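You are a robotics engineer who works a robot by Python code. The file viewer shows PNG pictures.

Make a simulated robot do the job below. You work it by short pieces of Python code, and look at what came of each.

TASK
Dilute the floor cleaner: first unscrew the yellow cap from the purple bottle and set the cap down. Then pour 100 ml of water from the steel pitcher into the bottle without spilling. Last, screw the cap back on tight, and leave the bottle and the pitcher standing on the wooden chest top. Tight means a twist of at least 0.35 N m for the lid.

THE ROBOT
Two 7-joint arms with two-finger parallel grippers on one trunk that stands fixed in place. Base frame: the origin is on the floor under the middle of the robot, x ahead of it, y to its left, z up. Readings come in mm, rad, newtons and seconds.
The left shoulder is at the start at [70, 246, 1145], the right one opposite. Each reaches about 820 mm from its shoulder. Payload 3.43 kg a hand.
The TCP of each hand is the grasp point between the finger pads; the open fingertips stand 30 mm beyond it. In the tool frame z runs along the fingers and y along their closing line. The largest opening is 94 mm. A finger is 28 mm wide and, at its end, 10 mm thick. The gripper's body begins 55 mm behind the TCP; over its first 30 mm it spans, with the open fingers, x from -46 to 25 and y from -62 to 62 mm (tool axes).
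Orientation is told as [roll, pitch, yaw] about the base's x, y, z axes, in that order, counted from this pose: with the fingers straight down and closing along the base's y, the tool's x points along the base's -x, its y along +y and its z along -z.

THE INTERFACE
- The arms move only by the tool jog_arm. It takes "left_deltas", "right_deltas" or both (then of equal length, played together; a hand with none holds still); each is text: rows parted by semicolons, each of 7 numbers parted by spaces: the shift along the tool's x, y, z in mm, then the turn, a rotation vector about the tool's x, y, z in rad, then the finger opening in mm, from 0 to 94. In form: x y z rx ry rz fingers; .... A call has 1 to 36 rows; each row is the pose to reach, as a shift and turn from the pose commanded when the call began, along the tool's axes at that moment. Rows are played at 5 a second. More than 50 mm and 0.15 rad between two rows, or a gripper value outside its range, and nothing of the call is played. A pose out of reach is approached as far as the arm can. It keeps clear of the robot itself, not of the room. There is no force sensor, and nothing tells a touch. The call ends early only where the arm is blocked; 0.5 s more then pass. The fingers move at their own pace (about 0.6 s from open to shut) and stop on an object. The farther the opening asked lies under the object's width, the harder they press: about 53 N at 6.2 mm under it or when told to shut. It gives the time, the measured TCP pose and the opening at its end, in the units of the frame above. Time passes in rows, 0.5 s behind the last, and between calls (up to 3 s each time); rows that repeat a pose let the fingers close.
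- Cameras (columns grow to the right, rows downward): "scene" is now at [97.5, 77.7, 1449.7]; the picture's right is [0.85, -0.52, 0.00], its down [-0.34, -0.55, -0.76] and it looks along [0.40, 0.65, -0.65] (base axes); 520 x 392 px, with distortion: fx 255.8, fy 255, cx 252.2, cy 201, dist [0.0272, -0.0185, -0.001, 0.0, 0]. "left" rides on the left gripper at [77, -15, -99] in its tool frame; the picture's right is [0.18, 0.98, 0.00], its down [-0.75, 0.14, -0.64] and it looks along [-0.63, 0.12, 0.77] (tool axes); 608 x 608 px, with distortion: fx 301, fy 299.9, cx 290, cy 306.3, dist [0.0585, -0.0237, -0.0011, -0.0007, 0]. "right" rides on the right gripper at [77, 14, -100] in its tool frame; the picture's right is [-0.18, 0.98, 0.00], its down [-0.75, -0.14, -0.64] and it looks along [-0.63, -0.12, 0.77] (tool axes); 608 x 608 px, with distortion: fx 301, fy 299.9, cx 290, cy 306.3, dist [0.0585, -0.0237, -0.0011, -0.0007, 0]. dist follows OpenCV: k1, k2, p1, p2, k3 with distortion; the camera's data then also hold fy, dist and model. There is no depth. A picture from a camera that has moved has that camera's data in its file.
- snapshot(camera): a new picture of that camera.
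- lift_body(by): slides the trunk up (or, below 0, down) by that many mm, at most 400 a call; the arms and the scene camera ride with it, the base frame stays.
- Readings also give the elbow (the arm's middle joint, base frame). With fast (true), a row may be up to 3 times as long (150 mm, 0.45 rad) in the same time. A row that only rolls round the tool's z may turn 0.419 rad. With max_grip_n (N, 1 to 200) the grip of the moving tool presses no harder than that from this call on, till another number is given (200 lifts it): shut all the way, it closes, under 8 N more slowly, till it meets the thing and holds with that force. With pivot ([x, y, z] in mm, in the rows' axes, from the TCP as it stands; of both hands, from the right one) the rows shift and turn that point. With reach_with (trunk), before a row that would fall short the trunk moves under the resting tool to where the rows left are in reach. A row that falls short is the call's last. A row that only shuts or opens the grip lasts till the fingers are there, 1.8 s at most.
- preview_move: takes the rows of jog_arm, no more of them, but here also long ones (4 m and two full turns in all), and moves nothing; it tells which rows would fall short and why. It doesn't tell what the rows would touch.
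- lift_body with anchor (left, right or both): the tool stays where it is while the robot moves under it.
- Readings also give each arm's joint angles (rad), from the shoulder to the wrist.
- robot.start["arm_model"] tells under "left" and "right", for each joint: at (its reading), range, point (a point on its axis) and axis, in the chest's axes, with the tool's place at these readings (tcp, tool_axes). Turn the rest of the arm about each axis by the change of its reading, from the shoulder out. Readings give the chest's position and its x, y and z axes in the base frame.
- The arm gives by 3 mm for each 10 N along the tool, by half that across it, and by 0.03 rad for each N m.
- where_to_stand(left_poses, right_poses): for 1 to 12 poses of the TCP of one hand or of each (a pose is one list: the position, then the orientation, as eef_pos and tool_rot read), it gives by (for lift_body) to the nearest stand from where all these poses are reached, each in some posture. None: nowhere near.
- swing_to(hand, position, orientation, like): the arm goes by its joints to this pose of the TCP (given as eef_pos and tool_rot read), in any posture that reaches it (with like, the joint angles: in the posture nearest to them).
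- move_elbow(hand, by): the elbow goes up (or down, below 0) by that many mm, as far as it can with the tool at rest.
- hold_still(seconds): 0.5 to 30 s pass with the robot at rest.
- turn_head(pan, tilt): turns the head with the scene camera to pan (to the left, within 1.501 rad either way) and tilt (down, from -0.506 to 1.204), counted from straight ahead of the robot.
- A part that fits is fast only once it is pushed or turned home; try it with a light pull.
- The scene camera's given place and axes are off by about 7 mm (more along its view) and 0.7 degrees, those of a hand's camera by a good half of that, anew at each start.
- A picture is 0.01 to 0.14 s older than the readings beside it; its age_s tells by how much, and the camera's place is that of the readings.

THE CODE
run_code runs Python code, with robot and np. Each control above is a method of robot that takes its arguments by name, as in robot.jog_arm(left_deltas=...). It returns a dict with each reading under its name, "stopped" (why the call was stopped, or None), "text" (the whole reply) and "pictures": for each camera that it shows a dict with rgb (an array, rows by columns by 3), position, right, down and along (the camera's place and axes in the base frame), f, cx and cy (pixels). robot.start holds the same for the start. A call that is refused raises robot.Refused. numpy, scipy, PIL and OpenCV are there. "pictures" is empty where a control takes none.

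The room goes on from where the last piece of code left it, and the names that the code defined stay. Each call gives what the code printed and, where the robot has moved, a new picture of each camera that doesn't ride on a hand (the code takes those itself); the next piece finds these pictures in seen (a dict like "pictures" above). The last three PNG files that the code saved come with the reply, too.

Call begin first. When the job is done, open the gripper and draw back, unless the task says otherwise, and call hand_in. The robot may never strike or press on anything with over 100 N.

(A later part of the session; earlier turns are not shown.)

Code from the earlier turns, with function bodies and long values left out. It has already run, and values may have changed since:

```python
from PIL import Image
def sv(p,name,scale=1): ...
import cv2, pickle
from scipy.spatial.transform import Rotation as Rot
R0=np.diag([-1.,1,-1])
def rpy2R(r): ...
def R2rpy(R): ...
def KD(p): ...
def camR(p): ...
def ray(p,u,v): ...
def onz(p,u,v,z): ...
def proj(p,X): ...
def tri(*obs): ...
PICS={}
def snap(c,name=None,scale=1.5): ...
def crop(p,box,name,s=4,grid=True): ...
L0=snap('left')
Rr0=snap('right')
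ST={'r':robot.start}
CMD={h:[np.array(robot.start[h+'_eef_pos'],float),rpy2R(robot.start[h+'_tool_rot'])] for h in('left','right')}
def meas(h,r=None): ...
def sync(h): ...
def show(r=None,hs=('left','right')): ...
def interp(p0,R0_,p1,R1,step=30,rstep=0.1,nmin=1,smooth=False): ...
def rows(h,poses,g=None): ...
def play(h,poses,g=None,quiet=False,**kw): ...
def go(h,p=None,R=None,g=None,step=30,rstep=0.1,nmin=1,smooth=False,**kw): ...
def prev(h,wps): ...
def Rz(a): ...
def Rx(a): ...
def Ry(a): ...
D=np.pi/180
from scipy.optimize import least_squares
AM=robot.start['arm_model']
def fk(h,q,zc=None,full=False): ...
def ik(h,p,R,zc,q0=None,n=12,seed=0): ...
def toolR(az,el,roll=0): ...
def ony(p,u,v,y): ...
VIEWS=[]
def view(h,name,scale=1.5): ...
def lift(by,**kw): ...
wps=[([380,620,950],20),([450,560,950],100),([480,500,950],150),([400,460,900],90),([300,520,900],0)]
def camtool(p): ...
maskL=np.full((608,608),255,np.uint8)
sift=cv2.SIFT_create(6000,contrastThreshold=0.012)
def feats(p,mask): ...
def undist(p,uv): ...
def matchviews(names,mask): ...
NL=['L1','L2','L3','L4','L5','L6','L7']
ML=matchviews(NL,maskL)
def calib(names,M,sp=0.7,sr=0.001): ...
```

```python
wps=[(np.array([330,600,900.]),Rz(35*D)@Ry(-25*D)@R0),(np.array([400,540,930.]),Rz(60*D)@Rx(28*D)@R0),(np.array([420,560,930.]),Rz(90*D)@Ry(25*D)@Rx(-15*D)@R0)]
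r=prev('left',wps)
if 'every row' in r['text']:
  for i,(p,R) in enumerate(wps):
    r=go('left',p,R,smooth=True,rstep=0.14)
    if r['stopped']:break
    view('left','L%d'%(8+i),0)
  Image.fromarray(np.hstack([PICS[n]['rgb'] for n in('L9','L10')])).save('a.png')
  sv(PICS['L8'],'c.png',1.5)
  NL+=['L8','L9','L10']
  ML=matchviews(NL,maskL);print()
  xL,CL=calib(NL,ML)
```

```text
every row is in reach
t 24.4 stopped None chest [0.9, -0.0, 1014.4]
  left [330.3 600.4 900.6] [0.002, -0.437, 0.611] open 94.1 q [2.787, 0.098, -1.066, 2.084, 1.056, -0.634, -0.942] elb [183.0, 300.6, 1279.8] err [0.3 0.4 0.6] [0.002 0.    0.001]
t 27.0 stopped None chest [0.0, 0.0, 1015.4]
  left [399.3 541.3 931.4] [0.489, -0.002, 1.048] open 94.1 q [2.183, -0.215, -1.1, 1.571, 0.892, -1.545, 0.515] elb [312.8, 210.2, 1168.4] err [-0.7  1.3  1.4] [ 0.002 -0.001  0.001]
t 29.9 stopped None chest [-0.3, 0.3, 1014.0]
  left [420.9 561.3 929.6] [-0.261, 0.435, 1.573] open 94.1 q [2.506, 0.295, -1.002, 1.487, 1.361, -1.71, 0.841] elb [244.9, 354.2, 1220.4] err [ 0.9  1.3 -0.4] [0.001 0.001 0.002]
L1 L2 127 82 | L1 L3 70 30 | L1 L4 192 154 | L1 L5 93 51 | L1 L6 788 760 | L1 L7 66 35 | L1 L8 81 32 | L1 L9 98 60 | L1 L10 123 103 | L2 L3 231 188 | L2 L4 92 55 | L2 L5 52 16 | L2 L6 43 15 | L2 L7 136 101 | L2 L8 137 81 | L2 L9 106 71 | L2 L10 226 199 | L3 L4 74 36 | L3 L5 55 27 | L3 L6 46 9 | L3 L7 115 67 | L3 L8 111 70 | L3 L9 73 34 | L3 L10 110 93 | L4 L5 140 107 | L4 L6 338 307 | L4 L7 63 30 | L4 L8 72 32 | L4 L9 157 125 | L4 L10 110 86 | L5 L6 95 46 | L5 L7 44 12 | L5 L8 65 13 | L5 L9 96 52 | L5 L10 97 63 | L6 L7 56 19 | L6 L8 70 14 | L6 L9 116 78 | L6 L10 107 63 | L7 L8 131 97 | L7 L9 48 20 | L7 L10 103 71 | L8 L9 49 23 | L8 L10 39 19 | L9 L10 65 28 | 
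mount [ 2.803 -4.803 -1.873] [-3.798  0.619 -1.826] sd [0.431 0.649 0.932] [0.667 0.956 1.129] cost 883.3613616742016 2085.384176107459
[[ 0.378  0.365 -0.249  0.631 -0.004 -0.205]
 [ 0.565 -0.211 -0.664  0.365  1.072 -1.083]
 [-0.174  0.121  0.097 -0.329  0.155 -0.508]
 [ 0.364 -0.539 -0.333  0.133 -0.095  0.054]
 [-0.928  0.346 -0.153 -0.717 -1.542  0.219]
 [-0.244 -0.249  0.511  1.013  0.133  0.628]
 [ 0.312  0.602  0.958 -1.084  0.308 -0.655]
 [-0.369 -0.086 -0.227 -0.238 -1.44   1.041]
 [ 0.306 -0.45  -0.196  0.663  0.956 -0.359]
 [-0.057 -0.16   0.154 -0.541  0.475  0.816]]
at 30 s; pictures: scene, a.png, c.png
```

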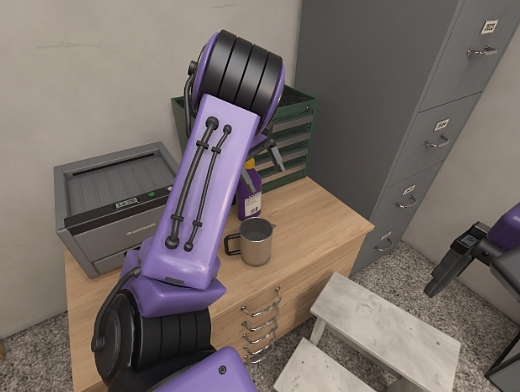

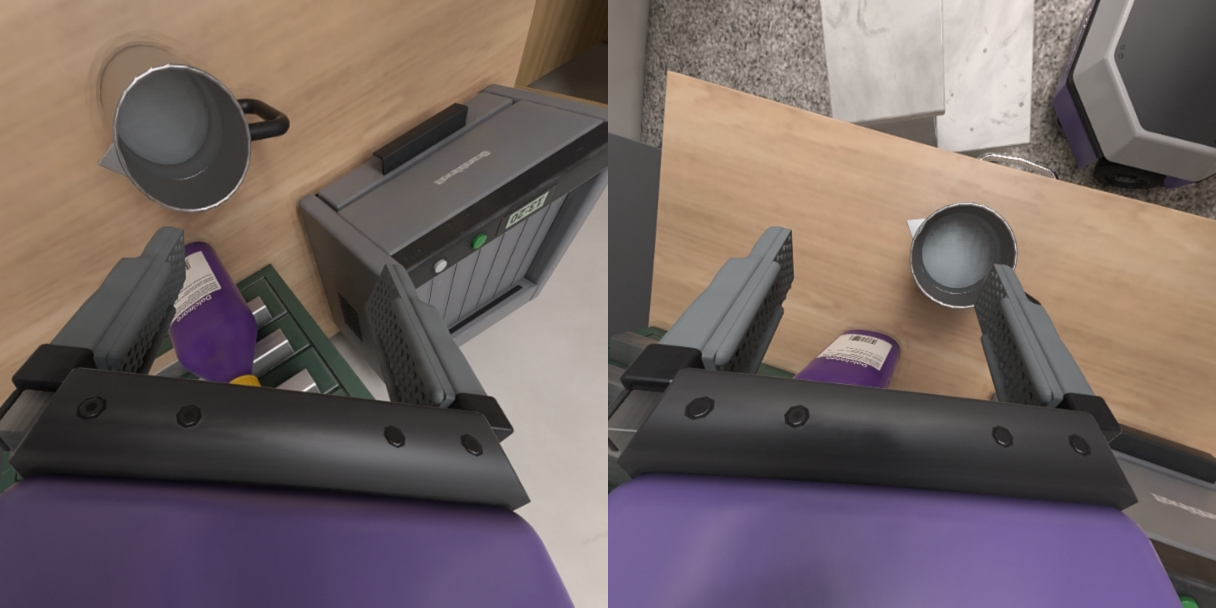

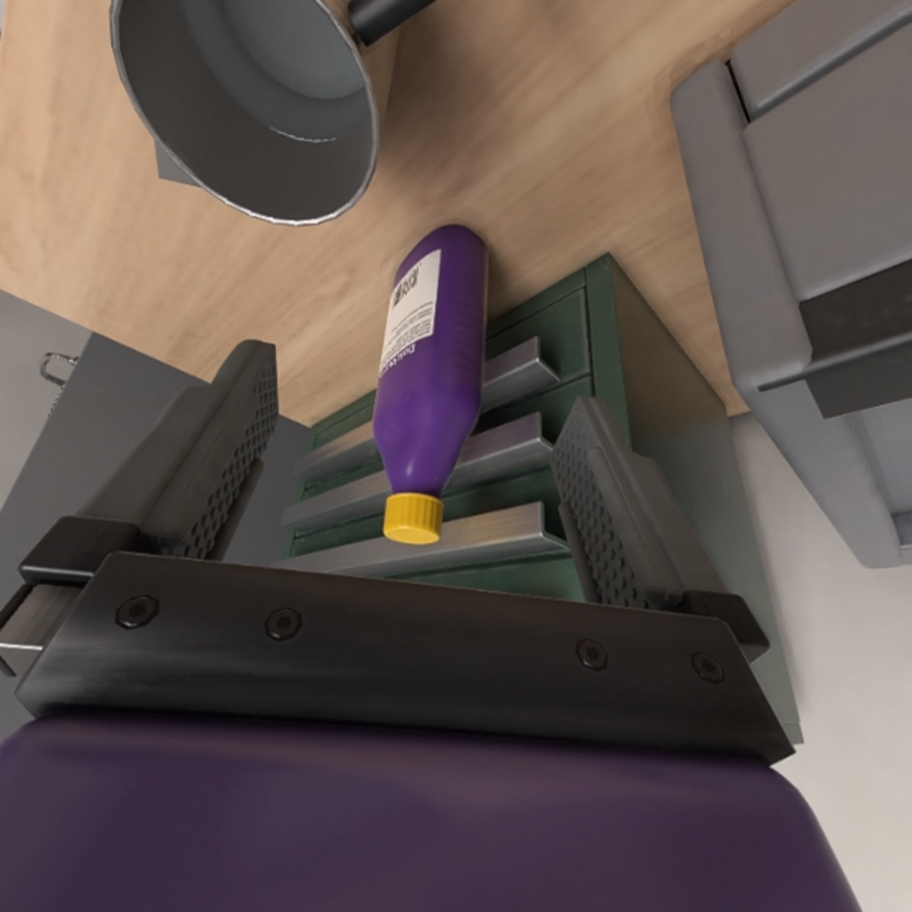

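```python
MOUNT={'left':xL[:6].copy(),'right':np.zeros(6)}
def setcam(p,o,R):
    for k in('position','right','down','along'):
        if k+'0' not in p: p[k+'0']=np.array(p[k],float)
    p['position']=o;p['right'],p['down'],p['along']=R[:,0],R[:,1],R[:,2]
def fixcam(p,h):
    o=np.array(p.get('position0',p['position']),float);R=np.stack([p.get(k+'0',p[k]) for k in('right','down','along')],1)
    U,_,V=np.linalg.svd(R);R=U@V
    x=MOUNT[h];setcam(p,o+R@x[:3],R@Rot.from_rotvec(x[3:]).as_matrix())
for n,(o,R) in zip(NL,CL): setcam(PICS[n],o,R)
def view(h,name,scale=1.5):
    r=robot.snapshot(camera=h);p=r['pictures'][h];PICS[name]=p
    if h!='scene':
        p['tcp']=meas(h);p['cmd']=(CMD[h][0].copy(),CMD[h][1].copy());p['hand']=h;fixcam(p,h)
    if scale: sv(p,name+'.png',scale)
    return p
# table height from matches
Z=[]
for i,j,xa,xb in ML:
    if np.linalg.norm(CL[i][0]-CL[j][0])<120: continue
    for a,b in zip(xa,xb):
        da=CL[i][1]@a;db=CL[j][1]@b
        s,res_,*_=np.linalg.lstsq(np.c_[da,-db],CL[j][0]-CL[i][0],rcond=None)
        X=CL[i][0]+s[0]*da
        if len(res_) and res_[0]<1: Z.append(X)
Z=np.array(Z);T=Z[(Z[:,1]>440)&(Z[:,1]<700)&(abs(Z[:,2]-610)<30)]
print(len(T),np.percentile(T[:,2],[10,25,50,75,90]))
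Fl=Z[abs(Z[:,2])<60];print('floor',len(Fl),np.percentile(Fl[:,2],[25,50,75]))
# cap fit by silhouette
def yellow(p):
    hsv=cv2.cvtColor(p['rgb'],cv2.COLOR_RGB2HSV)
    m=((hsv[...,0]>17)&(hsv[...,0]<34)&(hsv[...,1]>150)&(hsv[...,2]>70)).astype(np.uint8)
    n,lab,stt,_=cv2.connectedComponentsWithStats(m)
    if n<2: return None
    k=1+np.argmax(stt[1:,4]);return (lab==k).astype(np.uint8)
TH=np.linspace(0,2*np.pi,72,endpoint=False)
def circ(c,r,z,th=TH): return np.c_[c[0]+r*np.cos(th),c[1]+r*np.sin(th),np.full(len(th),z)]
DIRS=np.c_[np.cos(TH[::3]),np.sin(TH[::3])]
def support(m):
    v,u=np.nonzero(m);return (np.c_[u,v]@DIRS.T).max(0)+0.3
def fitcap(names,x0,fix=None):
    S={n:support(yellow(PICS[n])) for n in names}
    def f(x):
        P=np.r_[circ(x,x[3],x[2]),circ(x,x[3],x[2]-x[4])]
        r=np.concatenate([(proj(PICS[n],P)@DIRS.T).max(0)-S[n] for n in names])
        if fix is not None: r=np.r_[r,30*(x[3:]-fix)]
        return r
    s=least_squares(f,x0,loss='soft_l1');print('cap',s.x,np.std(s.fun));return s.x
CAP0=fitcap(['L1','L2','L3','L4','L8'],[470,725,855,21,22])
crop(PICS['L3'],(120,0,300,200),'a.png',5);crop(PICS['L9'],(85,30,300,225),'b.png',5);crop(PICS['L6'],(210,165,375,320),'c.png',6)
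```

```text
915 [617.525 619.809 621.242 623.13  625.001]
floor 967 [-9.097 -6.396 -1.633]
cap [469.197 717.757 871.664  18.985  23.24 ] 0.5364514521788941
at 30 s; pictures: a.png, b.png, c.png
```

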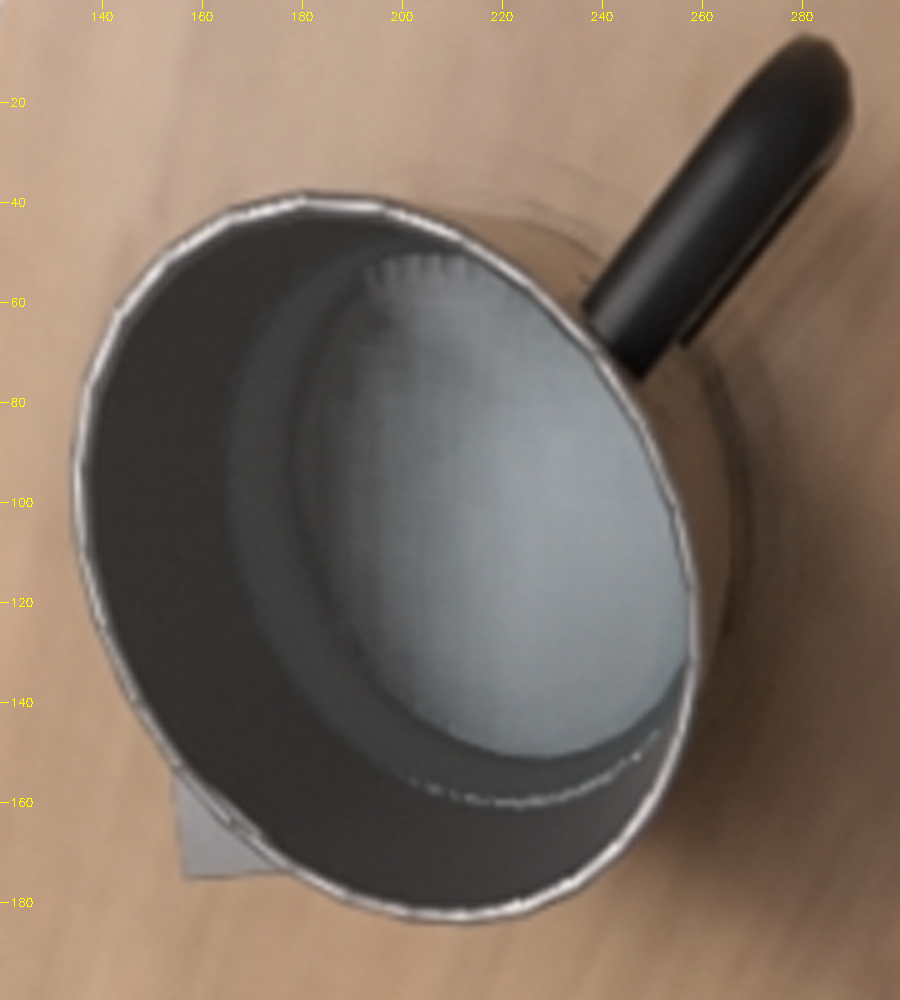

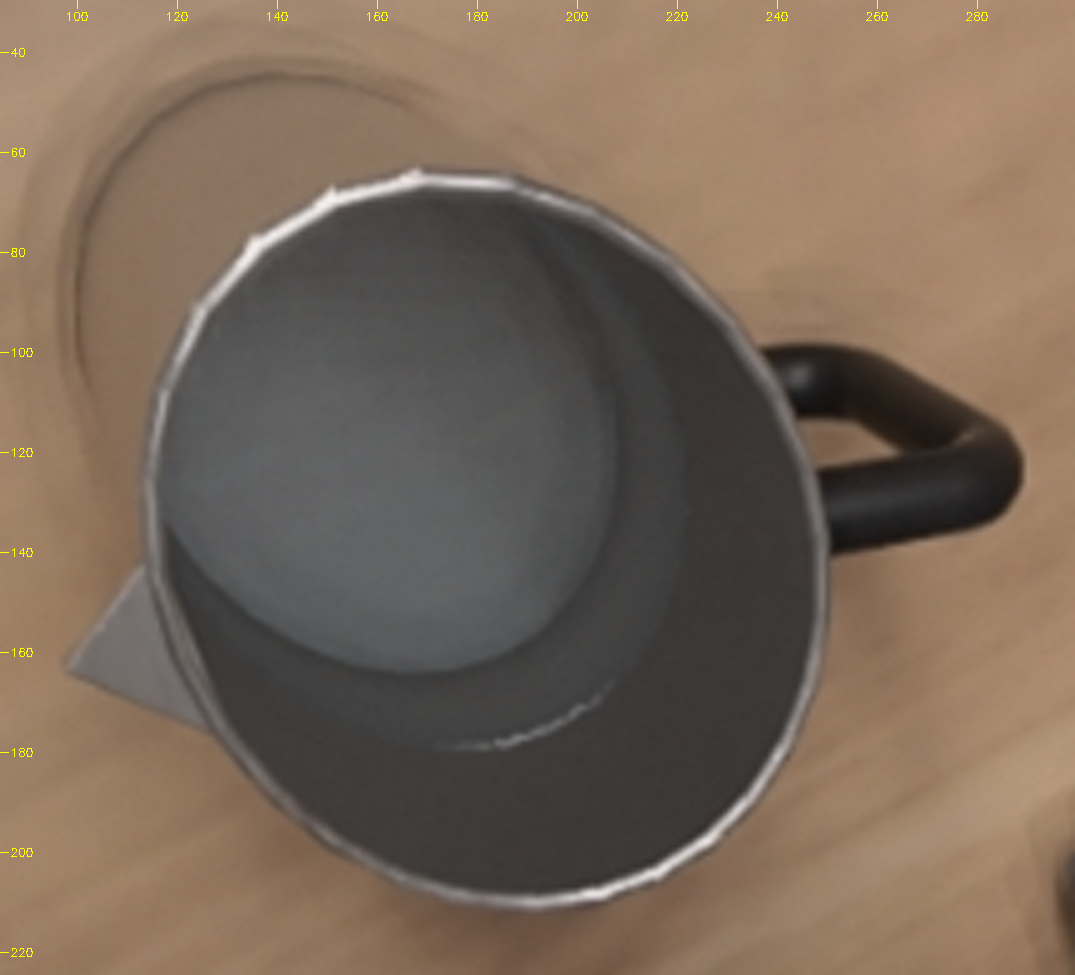

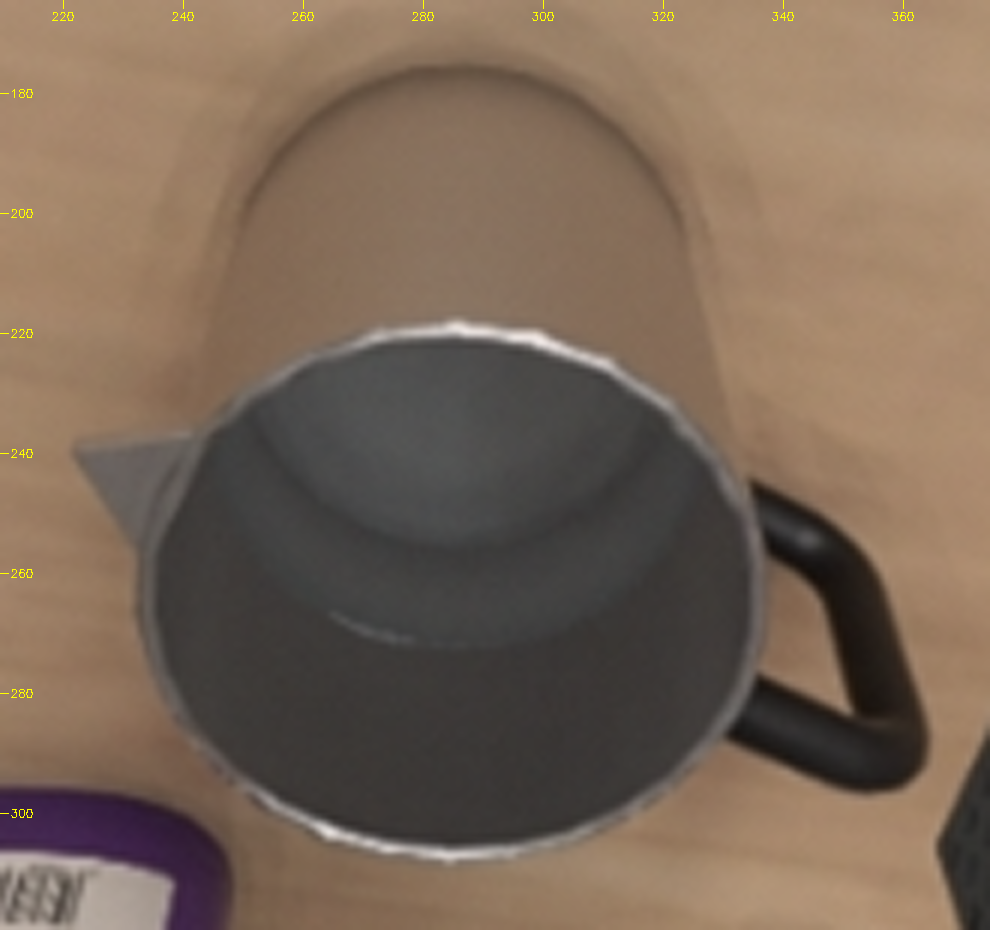

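```python
from scipy.ndimage import map_coordinates,gaussian_filter1d
def gray(p): return p['rgb'].astype(float).mean(2)
def samp(g,uv): return map_coordinates(g,[uv[:,1],uv[:,0]],order=3,mode='nearest')
def cp(box,s,pts): return [(box[0]+(x+.5)/s-.5,box[1]+(y+.5)/s-.5) for x,y in pts]
rim={'L3':cp((120,0),5,[(320,200),(80,480),(450,917),(695,620),(590,335),(185,780),(160,262),(620,840)]),
 'L9':cp((85,30),5,[(450,180),(150,480),(535,903),(823,560),(255,243),(690,270),(300,828),(710,837)]),
 'L6':cp((210,165),6,[(455,329),(148,590),(450,856),(760,580),(260,800),(660,398),(240,402),(680,780)])}
def circfit(obs,x0,fixc=None):
    def f(x):
        r=[]
        for n,pts in obs.items():
            c=x if fixc is None else fixc
            C=proj(PICS[n],circ(c,x[2],x[3],np.linspace(0,2*np.pi,2000)))
            for q in pts:
                d=np.linalg.norm(C-q,axis=1);k=min(np.argmin(d),1998);t=C[k+1]-C[k];t/=np.linalg.norm(t)
                r.append(t[0]*(q[1]-C[k,1])-t[1]*(q[0]-C[k,0]))
        return np.array(r)
    s=least_squares(f,x0,loss='soft_l1',diff_step=1e-4);print(s.x,np.std(s.fun));return s.x
RIM=circfit(rim,[388,530,48,750])
# refine with all views: ridge
def ridgepts(n,x,w=4):
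    p=PICS[n];g=gray(p);out=[]
    rr=np.linspace(-w,w,41)
    for t in TH:
        P=np.c_[x[0]+(x[2]+rr)*np.cos(t),x[1]+(x[2]+rr)*np.sin(t),np.full(41,x[3])]
        uv=proj(p,P)
        if uv.min()<3 or uv.max()>604 or maskL[int(uv[20,1]),int(uv[20,0])]==0: continue
        v=samp(g,uv);k=np.argmax(v)
        if 4<k<36 and v[k]>max(v[0],v[-1])+12: out.append(uv[k])
    return out
RIM=circfit({n:ridgepts(n,RIM) for n in NL},RIM)
wat={'L3':cp((120,0),5,[(520,803),(440,790),(620,770),(230,450),(270,630),(350,740),(270,300)]),'L9':cp((85,30),5,[(480,747),(560,720),(610,690),(687,500),(660,620),(650,340)]),'L6':cp((210,165),6,[(335,615),(400,640),(460,646),(570,620),(680,520),(235,520)])}
W0=circfit(wat,[*RIM[:2],46,670])
bot={'L3':cp((120,0),5,[(540,757),(430,720),(640,720),(292,440),(330,620)]),'L9':cp((85,30),5,[(420,674),(250,610),(560,620),(620,460),(580,310)]),'L6':cp((210,165),6,[(455,547),(300,485),(600,490)])}
B0=circfit(bot,[*RIM[:2],46,630])
ob={'L9':cp((85,30),5,[(280,73),(77,300),(150,125),(400,100)]),'L6':cp((210,165),6,[(460,65),(250,205),(680,210),(330,110),(590,110)])}
OB=circfit(ob,[*RIM[:2],46,622])
print('spout',tri((PICS['L3'],*cp((120,0),5,[(184,879)])[0]),(PICS['L9'],*cp((85,30),5,[(65,668)])[0]),(PICS['L6'],*cp((210,165),6,[(73,447)])[0]),(PICS['L8'],160/1.5,178/1.5)))
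print('handle top corner',tri((PICS['L3'],*cp((120,0),5,[(805,90)])[0]),(PICS['L9'],*cp((85,30),5,[(980,470)])[0]),(PICS['L6'],*cp((210,165),6,[(893,755)])[0])))
print('handle low corner',tri((PICS['L9'],*cp((85,30),5,[(858,382)])[0]),(PICS['L6'],*cp((210,165),6,[(845,565)])[0]),(PICS['L7'],497/1.5,243/1.5)))
```

```text
[387.7   538.988  50.663 746.174] 0.7153365398749596
[387.823 538.901  50.35  745.789] 0.3073624765114821
[387.264 539.718  47.764 680.013] 0.5120131912812985
[388.118 540.219  45.448 643.866] 0.5280730757150414
[387.567 538.812  49.524 624.948] 0.3044745338960783
spout (array([450.817, 519.745, 745.338]), [0.2, 0.4, 0.2, 0.5])
handle top corner (array([298.349, 567.336, 722.001]), [1.4, 1.6, 1.1])
handle low corner (array([297.502, 567.076, 656.521]), [0.9, 0.8, 0.2])
at 30 s; pictures: none, as the robot has not moved
```

```python
def purple(p,mask=None):
    hsv=cv2.cvtColor(p['rgb'],cv2.COLOR_RGB2HSV)
    m=((hsv[...,0]>128)&(hsv[...,0]<165)&(hsv[...,1]>90)&(hsv[...,2]>25)).astype(np.uint8)
    if mask is not None: m=m*(mask>0)
    n,lab,stt,_=cv2.connectedComponentsWithStats(m.astype(np.uint8))
    k=1+np.argmax(stt[1:,4]);return (lab==k).astype(np.uint8)
def sup(c,a,b,n,yaw,z):
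    x=a*np.sign(np.cos(TH))*abs(np.cos(TH))**(2/n);y=b*np.sign(np.sin(TH))*abs(np.sin(TH))**(2/n)
    return np.c_[c[0]+x*np.cos(yaw)-y*np.sin(yaw),c[1]+x*np.sin(yaw)+y*np.cos(yaw),np.full(len(TH),z)]
names=['L1','L2','L3','L4','L8']
S={n:support(purple(PICS[n],maskL)|yellow(PICS[n])) for n in names}
def bpts(x): return np.r_[sup(CAP0,x[0],x[1],x[2],x[3],x[5]),sup(CAP0,x[0],x[1],x[2],x[3],x[4]),circ(CAP0,CAP0[3],CAP0[2]),circ(CAP0,CAP0[3],CAP0[2]-CAP0[4])]
s=least_squares(lambda x:np.concatenate([(proj(PICS[n],bpts(x))@DIRS.T).max(0)-S[n] for n in names]),[50,30,2.5,0,790,625],loss='soft_l1')
print(s.x,np.std(s.fun));BOT=s.x
def overlay(p,P,box,name,s=4,col=(0,255,0)):
    x0,y0,x1,y1=box
    im=cv2.resize(p['rgb'][y0:y1,x0:x1],None,fx=s,fy=s,interpolation=cv2.INTER_CUBIC)
    for u,v in proj(p,P): cv2.circle(im,(int((u-x0+.5)*s),int((v-y0+.5)*s)),1,col,-1)
    if name: Image.fromarray(im).save(name)
    return im
overlay(PICS['L8'],bpts(BOT),(200,130,380,380),'a.png');overlay(PICS['L4'],bpts(BOT),(150,200,330,400),'b.png',5)
for n,(u,v) in dict(edgeM=(470,155),greenbase=(460,430),app=(512,390),apph=(598,384),apph2=(697,384),app2=(753,390)).items():
    print(n,onz(PICS['L1'],u/1.5,v/1.5,622))
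print('app top corner',tri((PICS['L8'],758/1.5,388/1.5),(PICS['L2'],646/1.5,390/1.5),(PICS['L3'],527,125)))
print('app handle',tri((PICS['L9'],373,153),(PICS['L2'],684/1.5,184/1.5)))
print('drawer pull',tri((PICS['L8'],561/1.5,379/1.5),(PICS['L7'],766/1.5,468/1.5)),tri((PICS['L8'],570/1.5,551/1.5),(PICS['L7'],906/1.5,641/1.5)),tri((PICS['L8'],540/1.5,503/1.5),(PICS['L7'],828/1.5,595/1.5)))
```

```text
[ 40.132  20.407   3.642   0.127 809.658 615.662] 4.793581150179588
edgeM [357.331 419.427 622.   ]
greenbase [349.068 804.337 622.   ]
app [270.541 724.511 622.   ]
apph [137.86  712.529 622.   ]
apph2 [-14.054 711.78  622.   ]
app2 [-103.814  722.17   622.   ]
app top corner (array([266.971, 719.726, 839.534]), [0.2, 0.8, 0.6])
app handle (array([159.595, 686.41 , 664.898]), [0.1, 0.1])
drawer pull (array([404.686, 810.06 , 722.304]), [0.2, 0.2]) (array([385.697, 776.399, 879.582]), [0.4, 0.4]) (array([398.325, 766.135, 847.968]), [0.8, 0.8])
at 30 s; pictures: a.png, b.png
```

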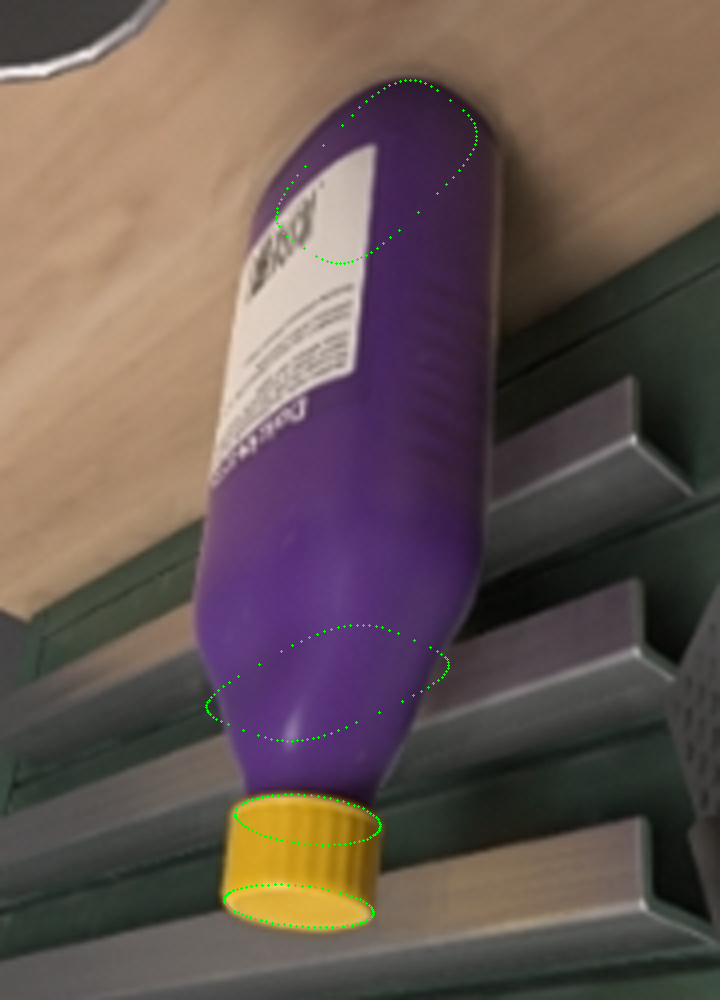

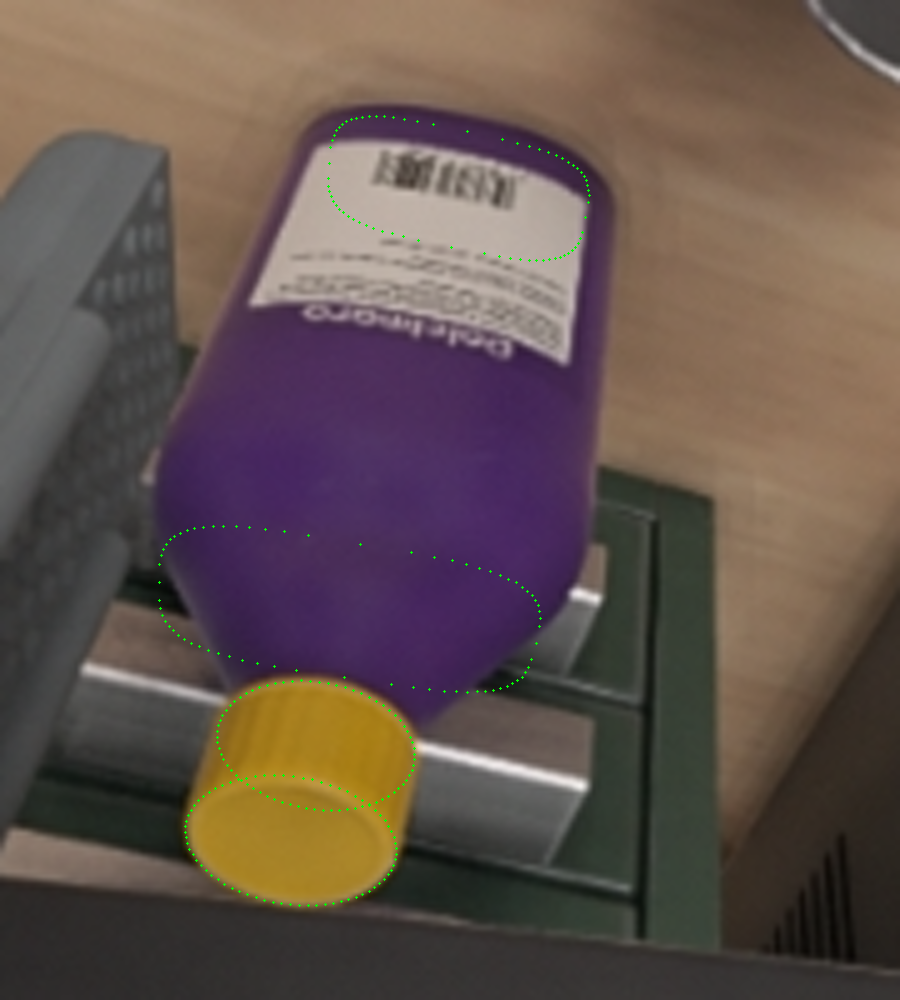

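```python
def purple(p,mask=None,t=13):
    a=p['rgb'].astype(int);m=((a[...,2]-a[...,1]>t)&(a[...,0]-a[...,1]>8)).astype(np.uint8)
    if mask is not None: m=m*(mask>0)
    m=cv2.morphologyEx(m.astype(np.uint8),cv2.MORPH_OPEN,np.ones((2,2)))
    n,lab,stt,_=cv2.connectedComponentsWithStats(m)
    k=1+np.argmax(stt[1:,4]);return (lab==k).astype(np.uint8)
Ms={n:purple(PICS[n],maskL)|yellow(PICS[n]) for n in names}
Image.fromarray(np.hstack([Ms[n][100:420,150:400]*255 for n in names])).save('c.png')
S={n:support(Ms[n]) for n in names}
s=least_squares(lambda x:np.concatenate([(proj(PICS[n],bpts(x))@DIRS.T).max(0)-S[n] for n in names]),[50,30,2.5,0,790,625],loss='cauchy')
print(s.x,np.std(s.fun));BOT=s.x
overlay(PICS['L8'],bpts(BOT),(200,130,380,380),'a.png');overlay(PICS['L4'],bpts(BOT),(150,200,330,400),'b.png',5)
```

```text
[ 45.132  27.016   2.67    0.161 801.387 624.38 ] 1.2133788458464725
at 30 s; pictures: c.png, a.png, b.png
```

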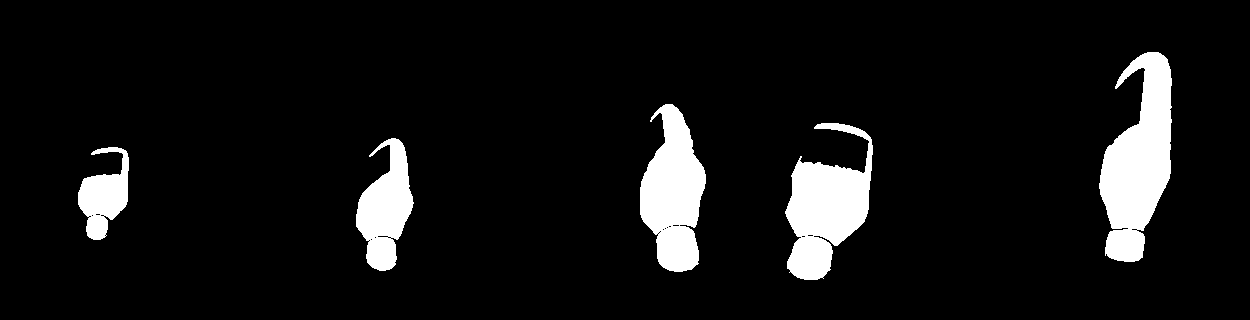

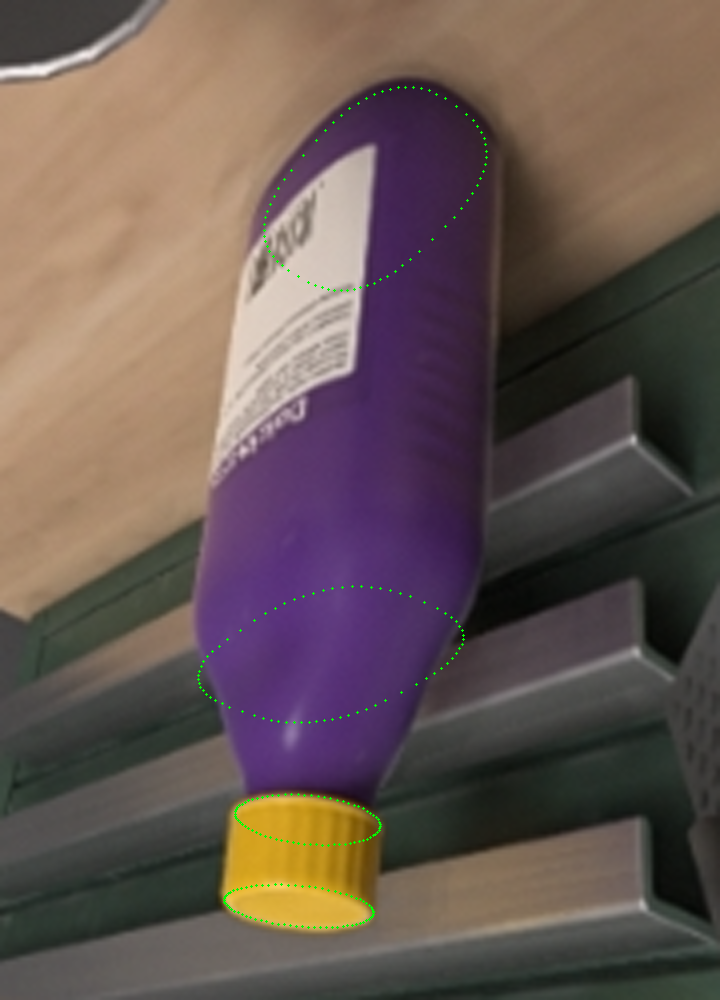

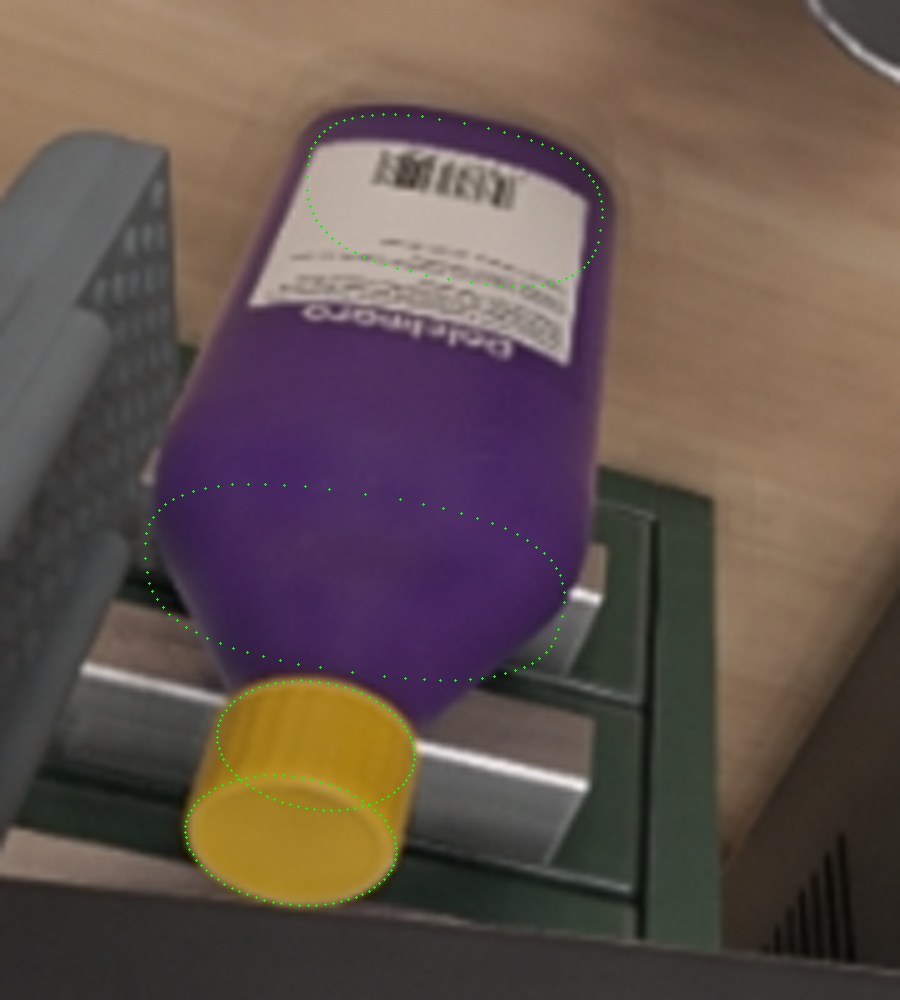

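```python
H=np.array([430,60.]);AZR=60*D;ZB=690
RR=toolR(AZR,0);ur=RR[:,2]
def lst(h,p,R,zc=1014,n=14,q0=None):
    seen_=[]
    for e,q in ik(h,p,R,zc,n=n,q0=q0):
        if e>1 or any(np.abs(q-s).max()<0.35 for s in seen_): continue
        seen_.append(q);rg=np.array(AM[h]['range'])
        print('  q',np.round(q,2),'elb',np.round(fk(h,q,zc,True)[2][3]),'margin %.2f'%np.minimum(q-rg[:,0],rg[:,1]-q).min())
    return seen_
pre=np.r_[H,ZB+115]-130*ur
print('right pre');lst('right',pre,RR)
print('right hold');lst('right',np.r_[H,ZB+115],RR)
prev('right',[(pre+[0,0,100],Rz(-100*D)@R0),(pre,RR)])
prev('right',[(pre+[0,0,100],Rz(100*D)@R0),(pre+[0,0,100],Rz(240*D)@R0),(pre,RR)])
print('left over cap');lst('left',np.r_[H,ZB+260],R0)
```

```text
right pre
  q [ 1.4   1.15  0.92  2.38  1.78 -0.69 -0.45] elb [ 205. -501.  973.] margin 0.14
  q [-0.05  1.07  2.41  2.38 -2.68  0.1  -2.98] elb [  84. -492.  858.] margin 0.02
  q [ 2.76  2.41 -0.37  2.38 -1.31 -0.38  1.99] elb [  12. -432.  798.] margin 0.14
  q [ 2.    0.51  0.26  2.38 -1.66  1.46  2.23] elb [ 315. -382. 1094.] margin 0.14
right hold
  q [ 0.29  0.6   2.19  2.09 -2.62 -0.18 -2.98] elb [ 159. -389.  777.] margin 0.02
  q [ 1.11  0.74  1.36  2.09  2.2  -0.56 -0.86] elb [ 276. -420.  904.] margin 0.42
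  q [ 1.54  0.58  0.93  2.09 -1.3   0.9   2.17] elb [ 324. -386.  988.] margin 0.42
right hand would fall short: row 2 (row 2: joint 4 at its end (1 is at the shoulder); short by 42.0 mm and 0.768 rad; another posture of the arm reaches the last pose; with reach_with the robot looks for a place from which the rows are in reach)
right hand would fall short: row 1, 2, 3 (row 1: joint 7 at its end (1 is at the shoulder); short by 120.0 mm and 1.012 rad; another posture of the arm reaches the last pose; with reach_with the robot looks for a place from which the rows are in reach)
left over cap
  q [ 1.43  0.44  2.08  1.85  0.35  2.77 -2.98] elb [342. 347. 990.] margin 0.02
  q [ 2.95 -0.2   0.41  1.85  0.45 -1.22  0.72] elb [ 151.  177. 1285.] margin 0.02
  q [ 2.76  0.12  0.64  1.85 -0.01 -1.27  1.11] elb [ 200.  264. 1274.] margin 0.21
  q [ 1.9   0.55  1.58  1.85  1.2   2.05 -2.52] elb [ 317.  373. 1099.] margin 0.48
  q [ 2.38  0.45  1.07  1.85 -0.42 -1.59  1.6 ] elb [ 268.  348. 1201.] margin 0.59
  q [ 2.51  0.37  0.92  1.85  1.97  1.47 -2.53] elb [ 249.  328. 1229.] margin 0.46
at 30 s; pictures: scene
```

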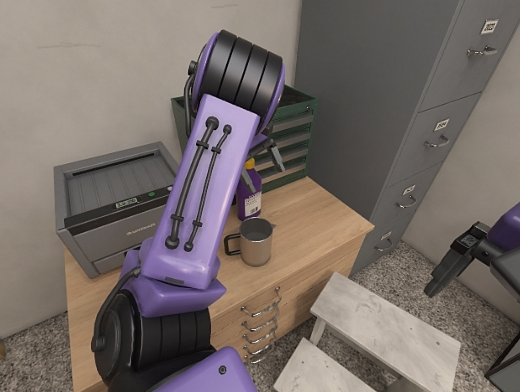

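```python
r=robot.turn_head(pan=-1.1,tilt=0.75);ST['r']=r;a=view('scene','S1',0)
r=robot.turn_head(pan=0.1,tilt=0.85);ST['r']=r;b=view('scene','S2',0)
Image.fromarray(np.hstack([b['rgb'],a['rgb']])).resize((1560,588)).save('a.png')
view('right','R1',1.2)
print('stool',tri((L0,378/1.5,335/1.5),(Rr0,650/1.5,299/1.5)),tri((L0,95/1.5,256/1.5),(Rr0,408/1.5,325/1.5)))
```

```text
stool (array([655.884, 399.329, 484.984]), [3.6, 3.6]) (array([615.511, -42.623, 485.692]), [0.2, 0.2])
at 34 s; pictures: scene, a.png, R1.png
```

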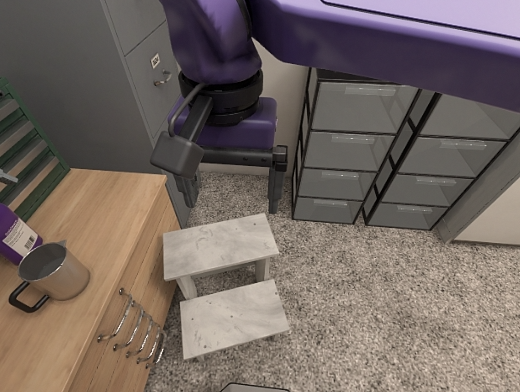

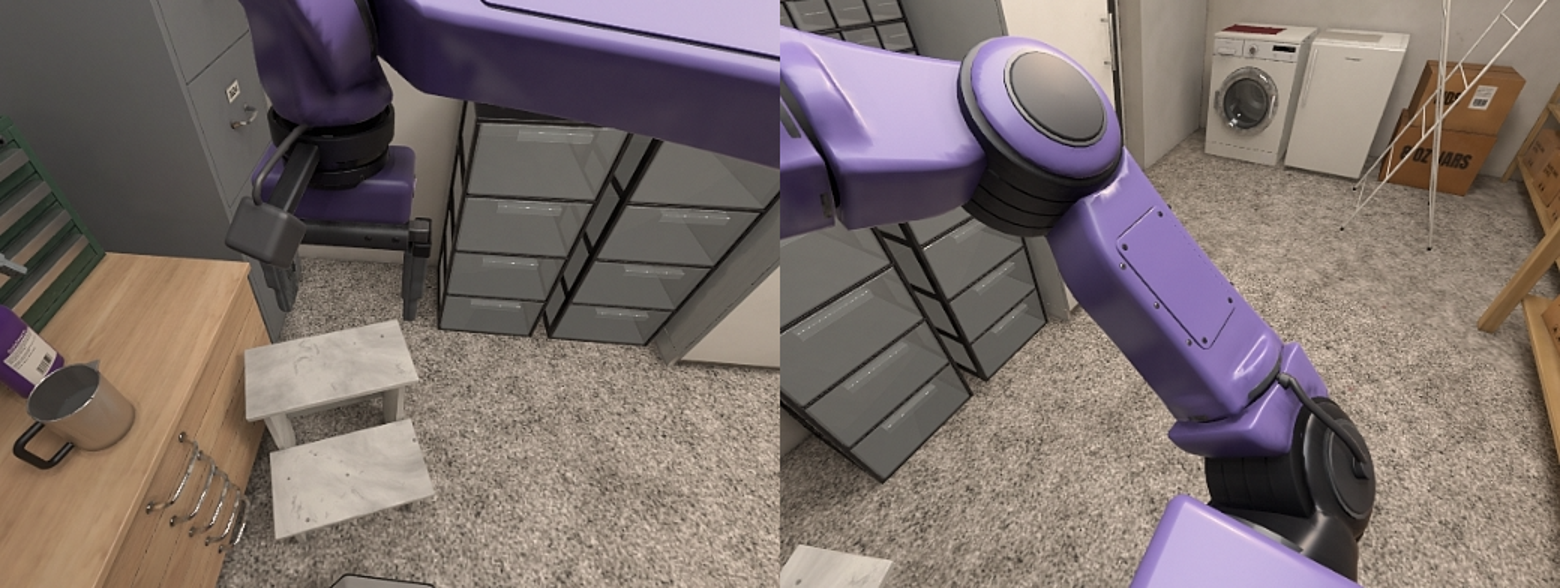

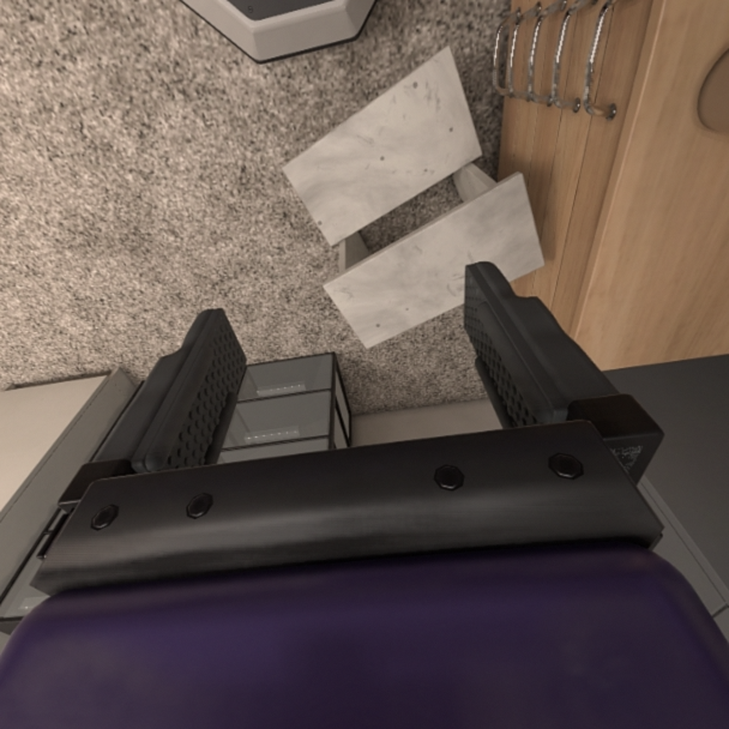

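```python
H=np.array([450,60.]);ZB=680
pre=np.r_[H,ZB+115]-130*ur
def swing(h,p,R,like=None):
    kw={} if like is None else dict(like=[float(x) for x in like])
    r=robot.swing_to(hand=h,position=[float(x) for x in p],orientation=[float(x) for x in R2rpy(R)],**kw);ST['r']=r
    CMD[h]=[np.array(p,float),R];show(r,(h,));return r
print(rpy2R(R2rpy(RR))-RR)
RR=toolR(AZR,0.0)
try:
    r=swing('right',pre,RR,[1.2,1.0,1.1,2.25,1.95,-0.65,-0.6])
except robot.Refused as e: print(e)
view('right','R2',1.2)
```

```text
[[-0. -0.  0.]
 [ 0.  0. -0.]
 [-0.  0.  0.]]
t 37.5 stopped None chest [-0.3, -1.1, 1017.5]
  right [385.3 -53.9 795.5] [0.037, 1.566, -2.057] open 94.0 q [1.258, 1.138, 1.077, 2.295, 1.695, -0.621, -0.405] elb [206.7, -497.2, 955.6] err [ 0.3   -1.317  0.5  ] [-0.004  0.002  0.   ]
at 37 s; pictures: scene, R2.png
```

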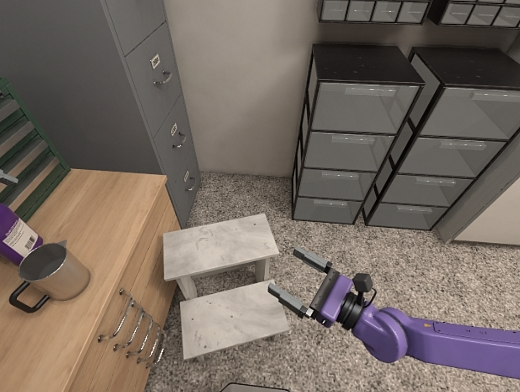

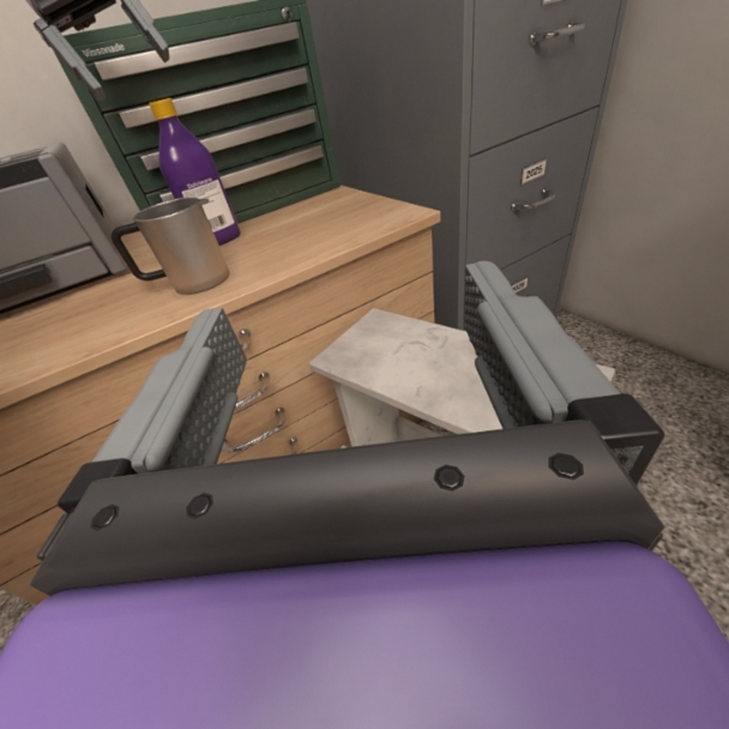

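```python
RG=Rz(90*D)@Ry(-18*D)@R0
Cc=np.array([CAP0[0],CAP0[1],861.])
PG=Cc-20*RG[:,2]
r=prev('left',[(PG+[0,-40,60],RG),(PG+[0,0,40],RG),(PG,RG),(PG+[0,0,30],RG)])
if 'every' in r['text']:
    go('left',PG+[0,-40,60],RG,g=70,smooth=True)
    go('left',PG+[0,0,40],RG,smooth=True)
    p=view('left','L11',0)
    overlay(p,np.r_[circ(CAP0,CAP0[3],CAP0[2]),circ(CAP0,CAP0[3],CAP0[2]-CAP0[4])],(100,100,500,450),'a.png',2)
    q=view('right','R3',0);crop(q,(0,0,300,260),'b.png',3)
    print(fitcap(['L1','L2','L3','L4','L8','L11'],CAP0))
```

```text
every row is in reach
t 40.2 stopped None chest [0.6, 0.1, 1015.3]
  left [469.  671.8 941.8] [-0.002, -0.314, 1.572] open 70.0 q [2.11, 0.141, -1.218, 1.176, 1.155, -1.349, 0.819] elb [315.7, 317.1, 1150.0] err [-0.197  0.224  1.779] [-0.    -0.002  0.001]
t 41.2 stopped None chest [0.5, 0.4, 1015.3]
  left [468.7 711.8 920. ] [0.0, -0.314, 1.572] open 70.0 q [2.054, 0.297, -1.196, 0.998, 1.141, -1.354, 0.838] elb [312.2, 359.3, 1131.5] err [-0.497  0.224 -0.021] [-0.    -0.     0.001]
cap [468.852 717.339 871.932  19.006  23.229] 0.6334990343135246
[468.852 717.339 871.932  19.006  23.229]
at 41 s; pictures: scene, a.png, b.png
```

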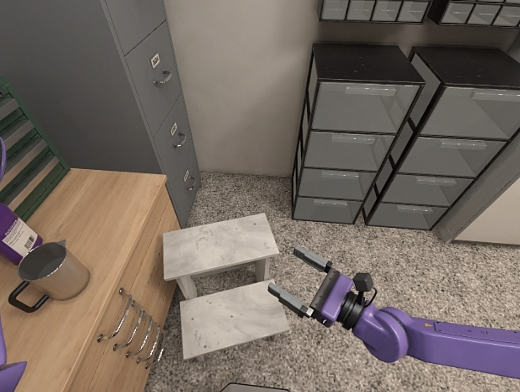

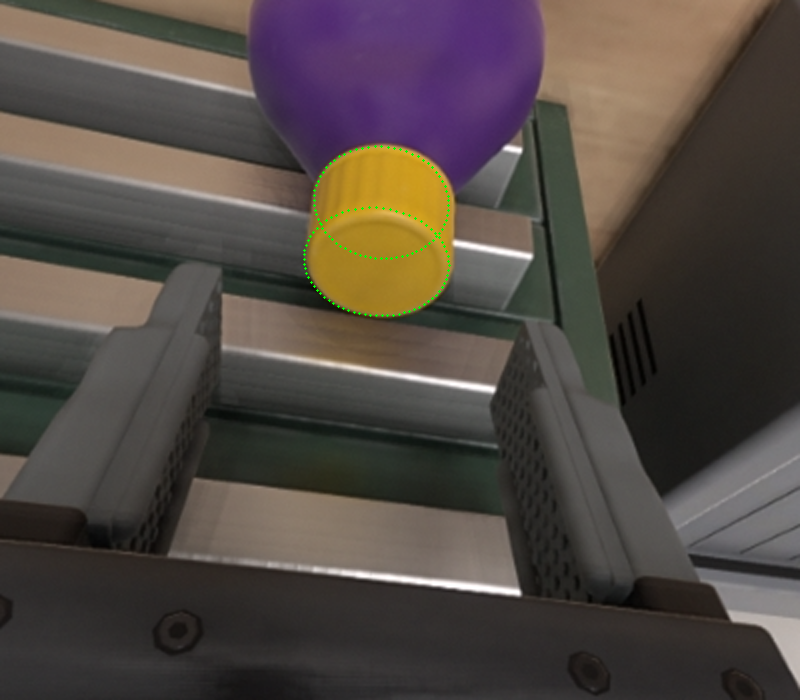

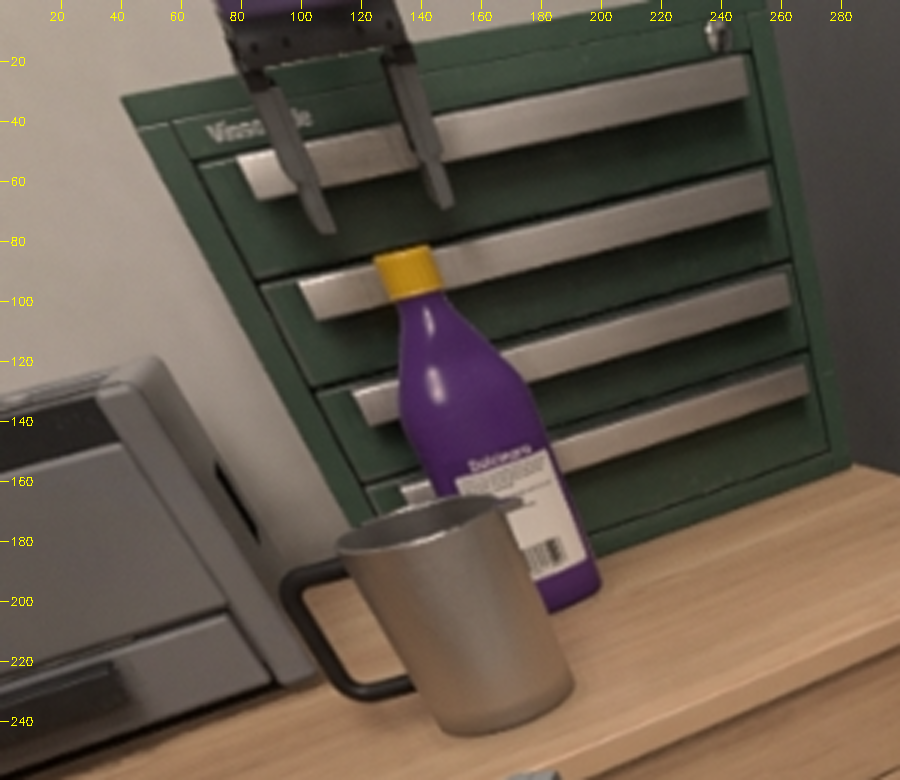

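```python
PG=np.array([468.8,717.3,861.])-20*RG[:,2]
go('left',PG,RG,smooth=True,step=15)
q=view('right','R4',0);crop(q,(60,10,220,150),'b.png',5)
go('left',g=44,nmin=3)
r=go('left',g=0,nmin=3)
view('left','L12',1.2)
```

```text
t 42.5 stopped None chest [-0.6, 0.4, 1016.6]
  left [468.9 712.7 881.2] [0.0, -0.317, 1.574] open 70.0 q [1.976, 0.291, -1.176, 1.037, 1.183, -1.267, 0.785] elb [323.2, 353.4, 1112.3] err [0.1   1.58  1.179] [0.003 0.    0.003]
t 43.5 stopped None chest [-0.7, 0.4, 1016.6]
  left [468.9 712.8 881.1] [0.0, -0.317, 1.574] open 44.1 q [1.974, 0.293, -1.175, 1.035, 1.182, -1.267, 0.787] elb [323.2, 353.4, 1112.3] err [0.1   1.68  1.079] [0.003 0.    0.003]
t 44.5 stopped None chest [-0.7, 0.4, 1016.6]
  left [468.9 712.9 881. ] [-0.002, -0.317, 1.574] open 38.0 q [1.976, 0.293, -1.175, 1.035, 1.183, -1.265, 0.785] elb [323.2, 353.4, 1112.3] err [0.1   1.78  0.979] [ 0.003 -0.002  0.003]
at 45 s; pictures: scene, b.png, L12.png
```

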